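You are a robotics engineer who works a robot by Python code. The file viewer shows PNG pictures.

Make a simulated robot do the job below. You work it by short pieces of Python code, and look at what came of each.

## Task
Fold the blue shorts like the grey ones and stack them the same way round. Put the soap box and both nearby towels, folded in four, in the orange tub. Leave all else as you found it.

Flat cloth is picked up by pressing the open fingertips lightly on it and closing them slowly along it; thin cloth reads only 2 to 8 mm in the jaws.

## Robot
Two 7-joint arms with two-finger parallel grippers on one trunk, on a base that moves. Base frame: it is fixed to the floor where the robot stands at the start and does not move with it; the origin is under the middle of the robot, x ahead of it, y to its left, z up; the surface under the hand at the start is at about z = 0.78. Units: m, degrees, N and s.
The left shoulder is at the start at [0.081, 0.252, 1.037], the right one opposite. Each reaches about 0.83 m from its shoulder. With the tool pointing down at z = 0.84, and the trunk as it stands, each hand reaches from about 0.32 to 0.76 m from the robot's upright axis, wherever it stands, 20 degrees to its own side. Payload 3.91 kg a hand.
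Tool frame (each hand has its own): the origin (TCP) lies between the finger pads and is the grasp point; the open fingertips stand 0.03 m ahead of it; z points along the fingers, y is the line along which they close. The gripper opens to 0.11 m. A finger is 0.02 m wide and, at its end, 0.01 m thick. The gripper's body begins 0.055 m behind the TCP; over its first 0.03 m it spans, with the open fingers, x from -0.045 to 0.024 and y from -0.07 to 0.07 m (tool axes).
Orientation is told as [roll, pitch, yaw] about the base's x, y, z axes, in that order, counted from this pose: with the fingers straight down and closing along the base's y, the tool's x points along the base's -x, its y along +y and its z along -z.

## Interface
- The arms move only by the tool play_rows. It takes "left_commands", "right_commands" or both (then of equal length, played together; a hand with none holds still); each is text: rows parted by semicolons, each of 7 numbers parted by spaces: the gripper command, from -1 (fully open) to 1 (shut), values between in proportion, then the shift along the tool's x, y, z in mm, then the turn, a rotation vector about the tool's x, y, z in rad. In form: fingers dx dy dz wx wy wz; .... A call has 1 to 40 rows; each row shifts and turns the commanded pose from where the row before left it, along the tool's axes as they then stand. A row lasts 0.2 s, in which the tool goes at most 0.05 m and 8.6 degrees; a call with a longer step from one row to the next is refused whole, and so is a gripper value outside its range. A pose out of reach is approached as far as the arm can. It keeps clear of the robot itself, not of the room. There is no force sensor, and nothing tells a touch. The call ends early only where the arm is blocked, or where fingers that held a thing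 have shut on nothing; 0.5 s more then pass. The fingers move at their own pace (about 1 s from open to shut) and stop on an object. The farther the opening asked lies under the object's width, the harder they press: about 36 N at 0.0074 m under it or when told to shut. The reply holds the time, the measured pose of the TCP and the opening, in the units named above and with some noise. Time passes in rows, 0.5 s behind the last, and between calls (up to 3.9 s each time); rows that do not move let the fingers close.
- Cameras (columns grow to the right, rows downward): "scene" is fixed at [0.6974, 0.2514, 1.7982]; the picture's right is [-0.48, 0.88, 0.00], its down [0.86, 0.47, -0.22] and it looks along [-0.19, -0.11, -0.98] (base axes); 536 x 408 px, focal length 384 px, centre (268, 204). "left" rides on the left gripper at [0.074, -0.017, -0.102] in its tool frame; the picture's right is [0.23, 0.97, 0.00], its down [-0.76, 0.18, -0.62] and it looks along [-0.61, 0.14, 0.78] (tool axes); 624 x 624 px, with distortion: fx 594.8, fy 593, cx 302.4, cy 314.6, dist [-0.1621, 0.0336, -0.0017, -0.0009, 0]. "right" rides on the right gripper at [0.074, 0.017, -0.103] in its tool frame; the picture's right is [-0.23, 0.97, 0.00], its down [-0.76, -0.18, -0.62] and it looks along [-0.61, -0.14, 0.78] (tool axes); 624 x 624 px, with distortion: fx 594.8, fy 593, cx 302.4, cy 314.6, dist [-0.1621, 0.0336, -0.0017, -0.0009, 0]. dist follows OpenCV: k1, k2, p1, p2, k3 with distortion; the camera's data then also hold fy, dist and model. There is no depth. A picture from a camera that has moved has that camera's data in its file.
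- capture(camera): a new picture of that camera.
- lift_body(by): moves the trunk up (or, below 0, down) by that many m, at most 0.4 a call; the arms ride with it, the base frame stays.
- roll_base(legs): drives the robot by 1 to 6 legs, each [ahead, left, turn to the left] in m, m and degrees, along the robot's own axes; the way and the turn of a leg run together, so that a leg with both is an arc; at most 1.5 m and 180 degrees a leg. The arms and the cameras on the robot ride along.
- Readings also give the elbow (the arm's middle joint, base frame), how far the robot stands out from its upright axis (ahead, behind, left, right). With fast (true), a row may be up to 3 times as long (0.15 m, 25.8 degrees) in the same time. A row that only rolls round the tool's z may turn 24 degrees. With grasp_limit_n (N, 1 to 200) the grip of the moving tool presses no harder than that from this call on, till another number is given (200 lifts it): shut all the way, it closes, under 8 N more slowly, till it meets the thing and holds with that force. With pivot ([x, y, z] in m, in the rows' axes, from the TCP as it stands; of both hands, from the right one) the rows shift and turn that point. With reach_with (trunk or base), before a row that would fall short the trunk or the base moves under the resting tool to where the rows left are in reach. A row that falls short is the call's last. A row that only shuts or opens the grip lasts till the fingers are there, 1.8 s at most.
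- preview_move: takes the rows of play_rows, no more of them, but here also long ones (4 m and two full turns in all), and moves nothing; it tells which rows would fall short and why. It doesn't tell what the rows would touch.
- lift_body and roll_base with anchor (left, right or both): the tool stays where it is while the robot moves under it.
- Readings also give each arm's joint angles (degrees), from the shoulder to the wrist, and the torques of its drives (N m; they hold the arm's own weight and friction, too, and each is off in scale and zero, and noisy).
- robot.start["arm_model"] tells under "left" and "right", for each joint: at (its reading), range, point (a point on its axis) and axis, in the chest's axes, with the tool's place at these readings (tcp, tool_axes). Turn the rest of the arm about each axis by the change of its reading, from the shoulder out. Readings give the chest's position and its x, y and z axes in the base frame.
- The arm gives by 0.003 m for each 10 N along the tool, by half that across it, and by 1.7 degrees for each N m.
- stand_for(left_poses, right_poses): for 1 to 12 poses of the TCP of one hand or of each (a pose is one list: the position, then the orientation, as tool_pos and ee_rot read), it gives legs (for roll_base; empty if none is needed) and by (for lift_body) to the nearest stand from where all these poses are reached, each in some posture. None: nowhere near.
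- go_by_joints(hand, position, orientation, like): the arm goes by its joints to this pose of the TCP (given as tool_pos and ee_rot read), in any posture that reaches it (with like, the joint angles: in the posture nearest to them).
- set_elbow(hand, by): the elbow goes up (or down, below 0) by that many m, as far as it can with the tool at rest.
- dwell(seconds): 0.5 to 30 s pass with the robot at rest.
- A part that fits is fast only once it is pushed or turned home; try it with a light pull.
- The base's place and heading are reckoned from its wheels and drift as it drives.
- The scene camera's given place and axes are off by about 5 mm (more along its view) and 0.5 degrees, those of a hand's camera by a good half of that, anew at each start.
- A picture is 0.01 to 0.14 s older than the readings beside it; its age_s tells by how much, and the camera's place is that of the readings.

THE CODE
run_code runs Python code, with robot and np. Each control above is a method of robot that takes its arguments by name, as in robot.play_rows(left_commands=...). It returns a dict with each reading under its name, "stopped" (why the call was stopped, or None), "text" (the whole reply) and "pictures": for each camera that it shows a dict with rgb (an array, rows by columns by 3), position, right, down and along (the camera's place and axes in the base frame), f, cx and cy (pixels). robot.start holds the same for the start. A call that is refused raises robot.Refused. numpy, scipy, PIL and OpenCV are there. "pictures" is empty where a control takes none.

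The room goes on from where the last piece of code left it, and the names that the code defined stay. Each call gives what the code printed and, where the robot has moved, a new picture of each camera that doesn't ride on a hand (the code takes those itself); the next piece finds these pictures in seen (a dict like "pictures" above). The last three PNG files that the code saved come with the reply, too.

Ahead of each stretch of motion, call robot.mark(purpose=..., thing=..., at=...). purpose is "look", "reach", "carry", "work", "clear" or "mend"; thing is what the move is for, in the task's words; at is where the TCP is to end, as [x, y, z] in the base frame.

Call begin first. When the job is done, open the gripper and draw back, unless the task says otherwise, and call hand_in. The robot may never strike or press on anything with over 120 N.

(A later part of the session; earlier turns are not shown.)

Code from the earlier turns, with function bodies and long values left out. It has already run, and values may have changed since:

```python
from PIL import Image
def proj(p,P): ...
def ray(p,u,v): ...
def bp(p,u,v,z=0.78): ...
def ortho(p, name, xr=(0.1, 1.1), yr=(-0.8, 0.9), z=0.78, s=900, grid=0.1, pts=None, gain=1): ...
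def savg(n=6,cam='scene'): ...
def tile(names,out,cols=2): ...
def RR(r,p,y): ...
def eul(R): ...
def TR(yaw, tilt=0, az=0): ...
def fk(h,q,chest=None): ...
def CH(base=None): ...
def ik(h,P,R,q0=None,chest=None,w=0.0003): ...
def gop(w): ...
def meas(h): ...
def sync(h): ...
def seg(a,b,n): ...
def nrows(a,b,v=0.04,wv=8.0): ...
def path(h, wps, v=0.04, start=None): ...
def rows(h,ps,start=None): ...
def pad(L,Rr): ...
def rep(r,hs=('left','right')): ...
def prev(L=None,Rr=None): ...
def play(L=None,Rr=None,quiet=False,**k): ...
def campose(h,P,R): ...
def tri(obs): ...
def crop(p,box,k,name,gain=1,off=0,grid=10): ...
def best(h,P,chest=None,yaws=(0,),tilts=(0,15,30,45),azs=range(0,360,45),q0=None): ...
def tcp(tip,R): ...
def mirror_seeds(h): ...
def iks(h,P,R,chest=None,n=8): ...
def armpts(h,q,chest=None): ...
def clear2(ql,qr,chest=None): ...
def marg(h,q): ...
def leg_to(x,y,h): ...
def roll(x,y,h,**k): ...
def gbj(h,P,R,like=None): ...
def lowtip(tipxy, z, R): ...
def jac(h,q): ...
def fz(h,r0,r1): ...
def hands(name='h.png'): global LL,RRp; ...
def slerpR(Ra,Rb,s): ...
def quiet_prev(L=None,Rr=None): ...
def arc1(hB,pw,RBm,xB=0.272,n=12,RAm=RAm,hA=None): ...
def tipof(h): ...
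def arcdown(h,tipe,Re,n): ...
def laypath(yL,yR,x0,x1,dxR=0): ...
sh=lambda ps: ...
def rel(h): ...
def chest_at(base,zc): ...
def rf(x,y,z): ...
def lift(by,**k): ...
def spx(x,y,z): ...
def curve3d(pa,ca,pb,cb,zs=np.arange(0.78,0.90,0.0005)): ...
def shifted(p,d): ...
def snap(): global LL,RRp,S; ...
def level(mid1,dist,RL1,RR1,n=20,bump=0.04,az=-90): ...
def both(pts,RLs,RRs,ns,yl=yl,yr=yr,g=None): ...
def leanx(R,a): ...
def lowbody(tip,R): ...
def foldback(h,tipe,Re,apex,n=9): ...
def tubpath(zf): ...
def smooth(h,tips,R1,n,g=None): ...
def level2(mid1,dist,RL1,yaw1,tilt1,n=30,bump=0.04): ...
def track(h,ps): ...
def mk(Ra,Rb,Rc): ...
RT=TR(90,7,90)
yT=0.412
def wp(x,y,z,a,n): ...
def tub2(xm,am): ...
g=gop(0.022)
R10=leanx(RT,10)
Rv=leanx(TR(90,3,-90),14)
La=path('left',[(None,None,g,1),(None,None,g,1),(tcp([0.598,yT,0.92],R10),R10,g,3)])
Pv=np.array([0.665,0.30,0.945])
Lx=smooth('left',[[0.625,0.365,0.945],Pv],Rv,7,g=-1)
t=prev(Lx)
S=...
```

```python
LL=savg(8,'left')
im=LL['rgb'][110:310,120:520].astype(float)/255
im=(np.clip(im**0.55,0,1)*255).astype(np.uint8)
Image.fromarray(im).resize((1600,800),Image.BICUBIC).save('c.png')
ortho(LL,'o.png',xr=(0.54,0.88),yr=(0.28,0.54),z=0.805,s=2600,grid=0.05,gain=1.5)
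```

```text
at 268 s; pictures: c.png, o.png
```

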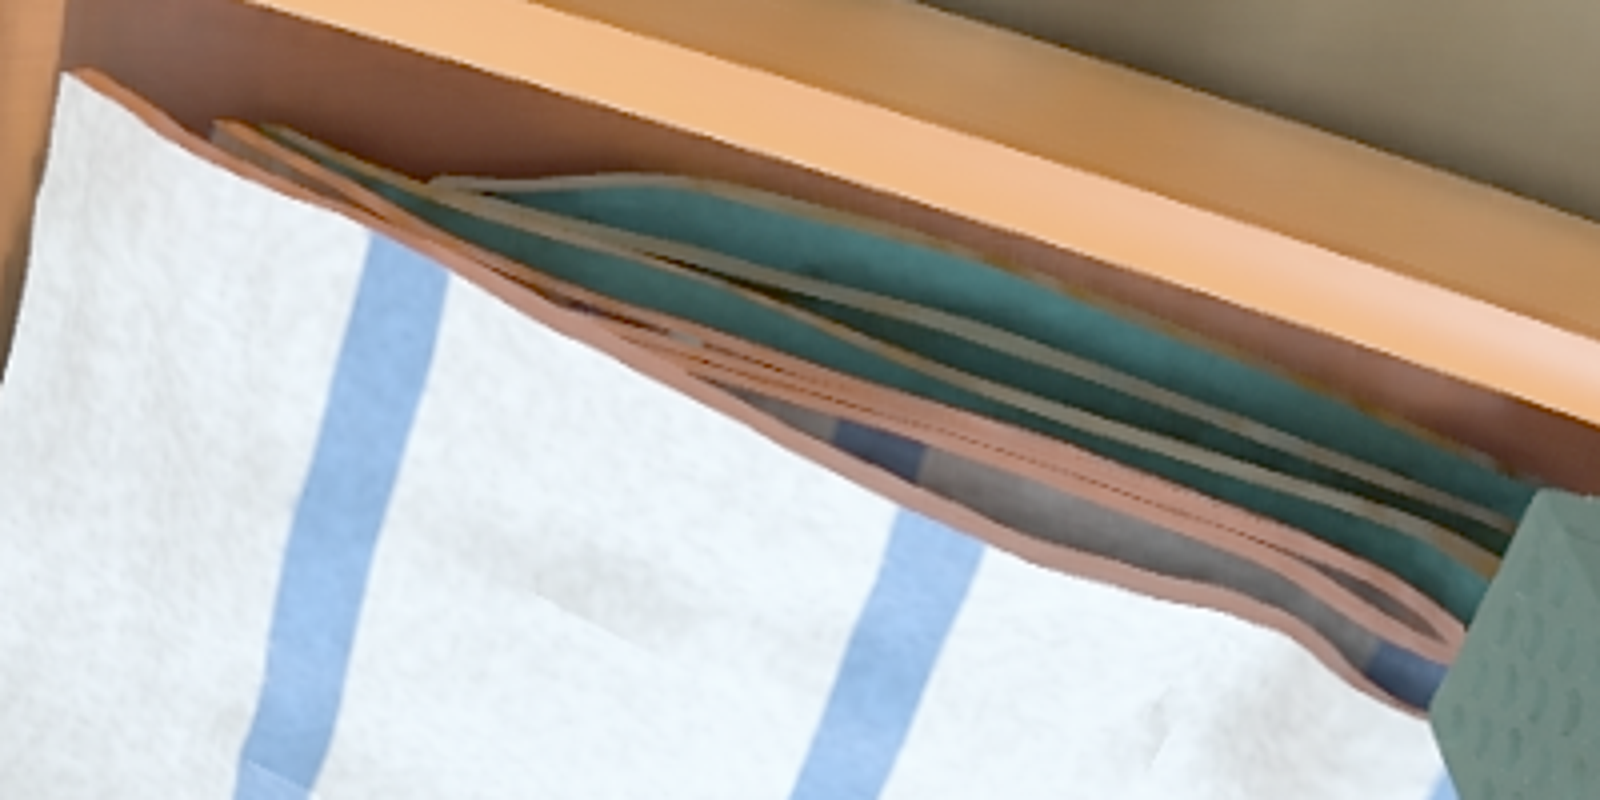

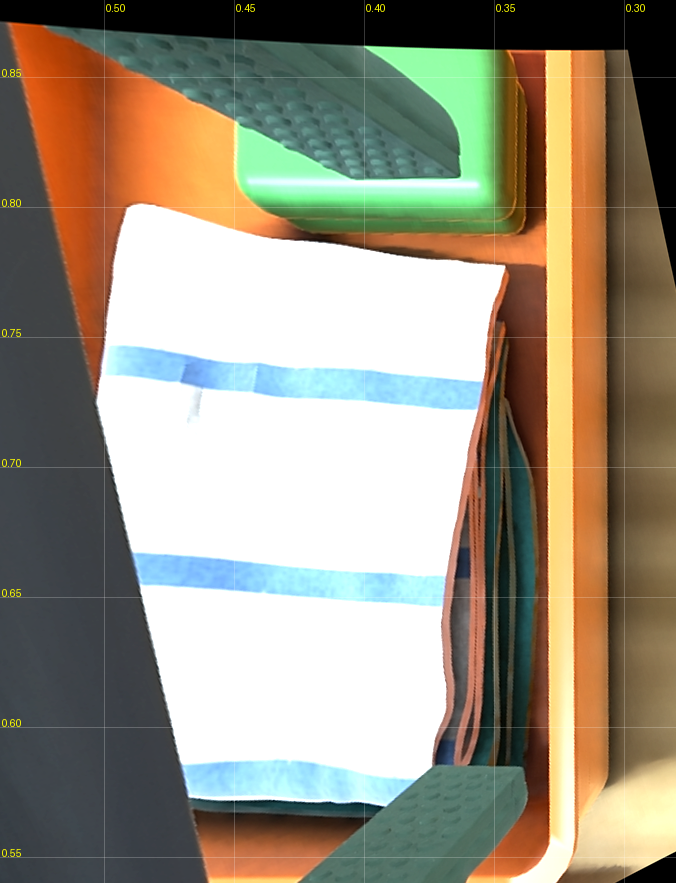

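```python
Rf=leanx(TR(75,5,-90),15)
Lx=smooth('left',[[0.57,0.19,0.965],[0.46,0.09,0.97]],Rf,9,g=-1)
t=prev(Lx)
if 'every row' in t:
    robot.mark(purpose='clear',thing='striped towel',at=list(map(float,Lx[-1][0])))
    r=play(Lx)
    S=savg(8); LL=savg(2,'left')
    a=robot.start['pictures']['scene']['rgb']
    Image.fromarray(np.hstack([a,S['rgb']])).resize((2144,816),Image.LANCZOS).save('s.png')
    ortho(S,'o.png',xr=(0.18,0.93),yr=(0.1,0.6),z=0.82,s=1500,grid=0.05)
    Image.fromarray(LL['rgb']).resize((936,936),Image.BICUBIC).save('h.png')
```

```text
every row is in reach
t 270.7 stopped None base [0.0164, -0.019, -0.4] chest [0.0152, -0.019, 1.2481]
  left [0.4512, 0.0923, 0.9986] [-15.9, 1.0, 74.5] open 0.1101 err mm [-1.1 -0.3 -0.3] 
     q [116.9, 30.8, -119.8, 115.7, -103.3, 58.4, -16.6] tau [14.21, -0.72, 7.85, -1.98, -0.15, 0.09, -0.08] elb [0.3278, 0.3798, 1.31]
at 271 s; pictures: scene, o.png, h.png
```

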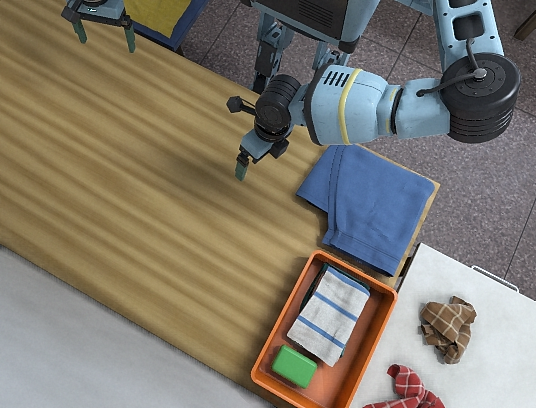

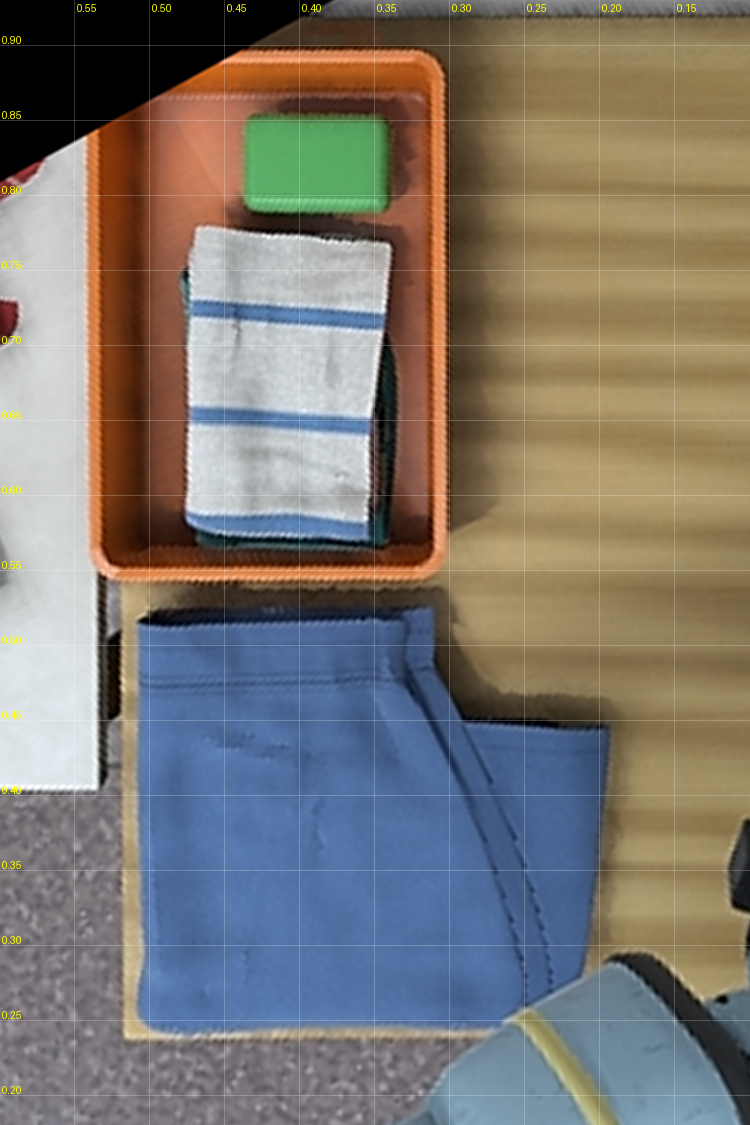

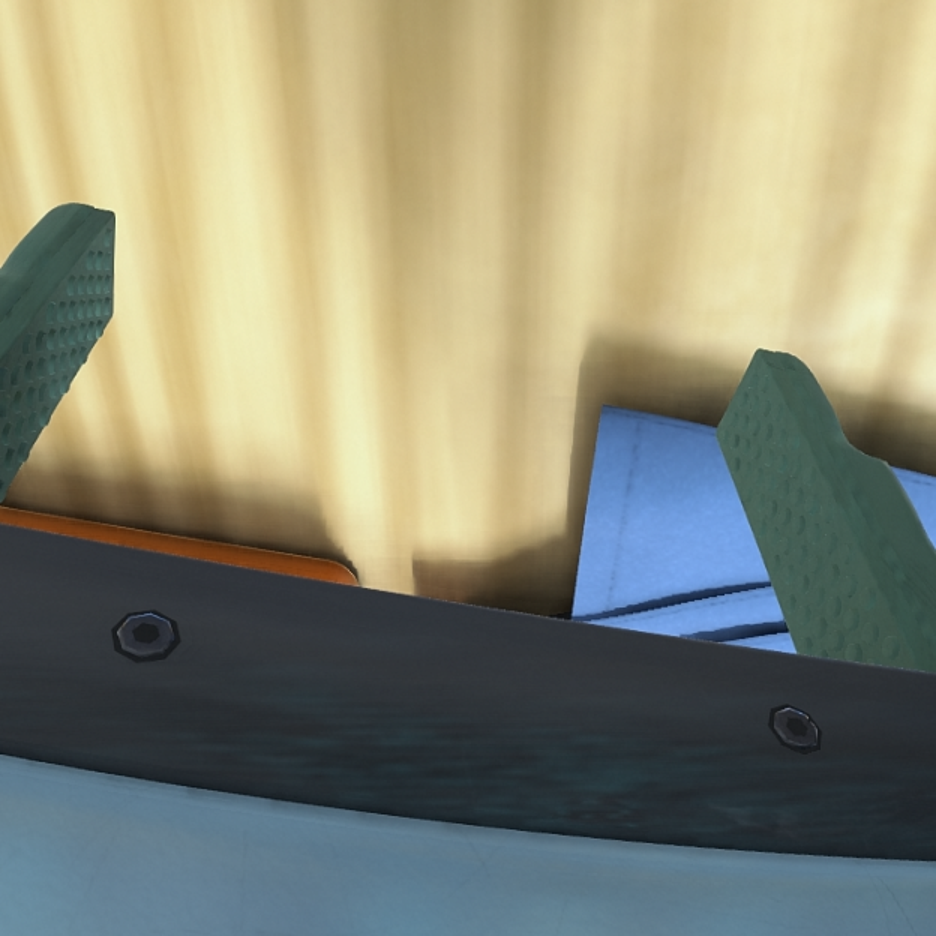

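```python
a=robot.start['pictures']['scene']['rgb']
Image.fromarray(np.hstack([a,S['rgb']])).resize((1876,714),Image.LANCZOS).save('cmp.png')
```

```text
at 271 s; pictures: cmp.png
```

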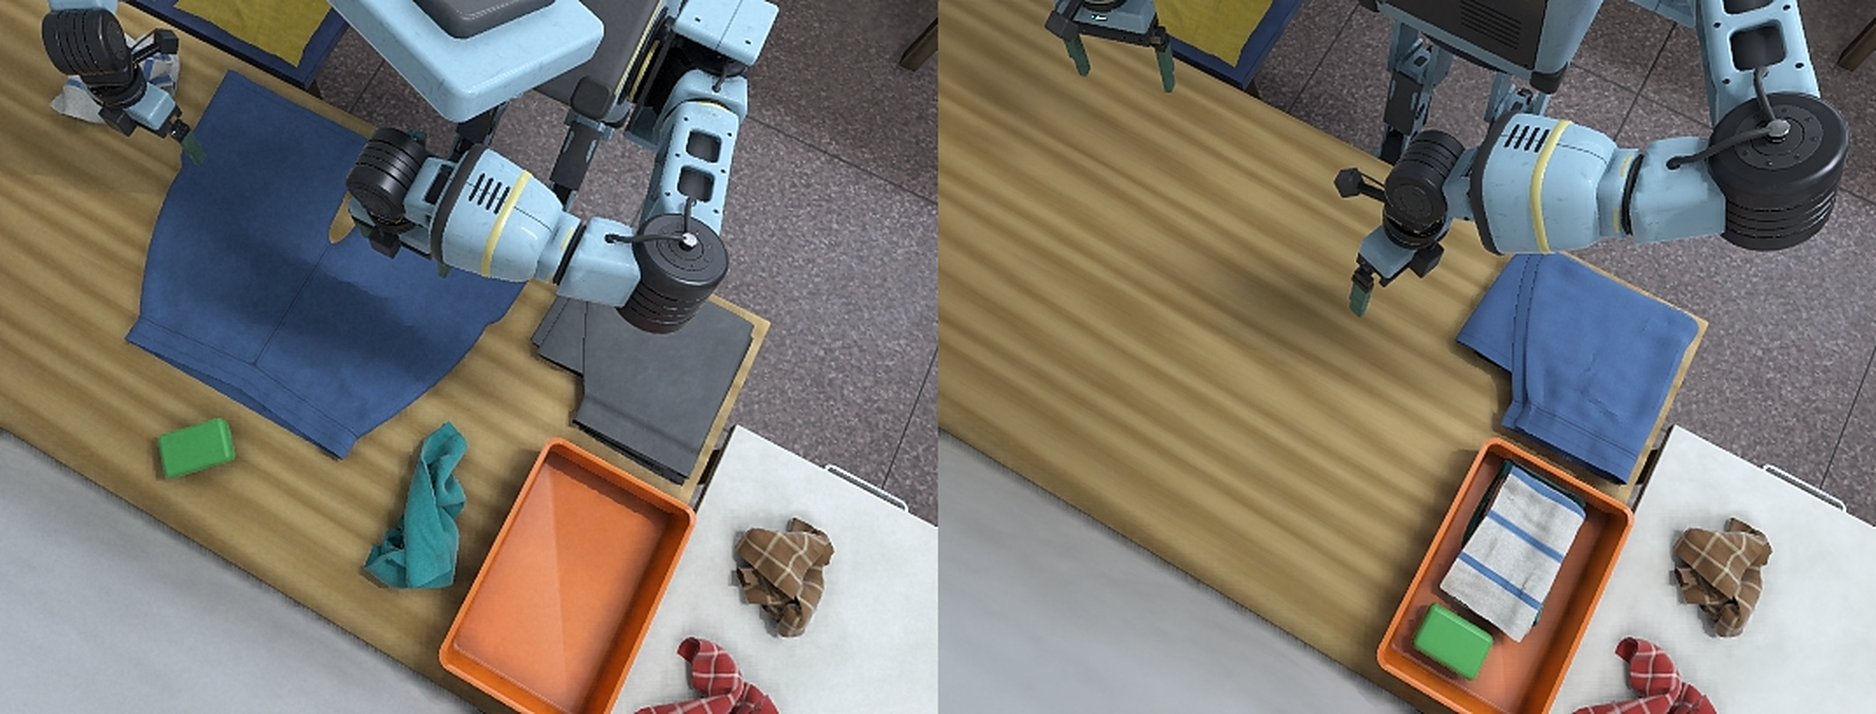

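Request:
hand_in()

```text
Handed in.
```

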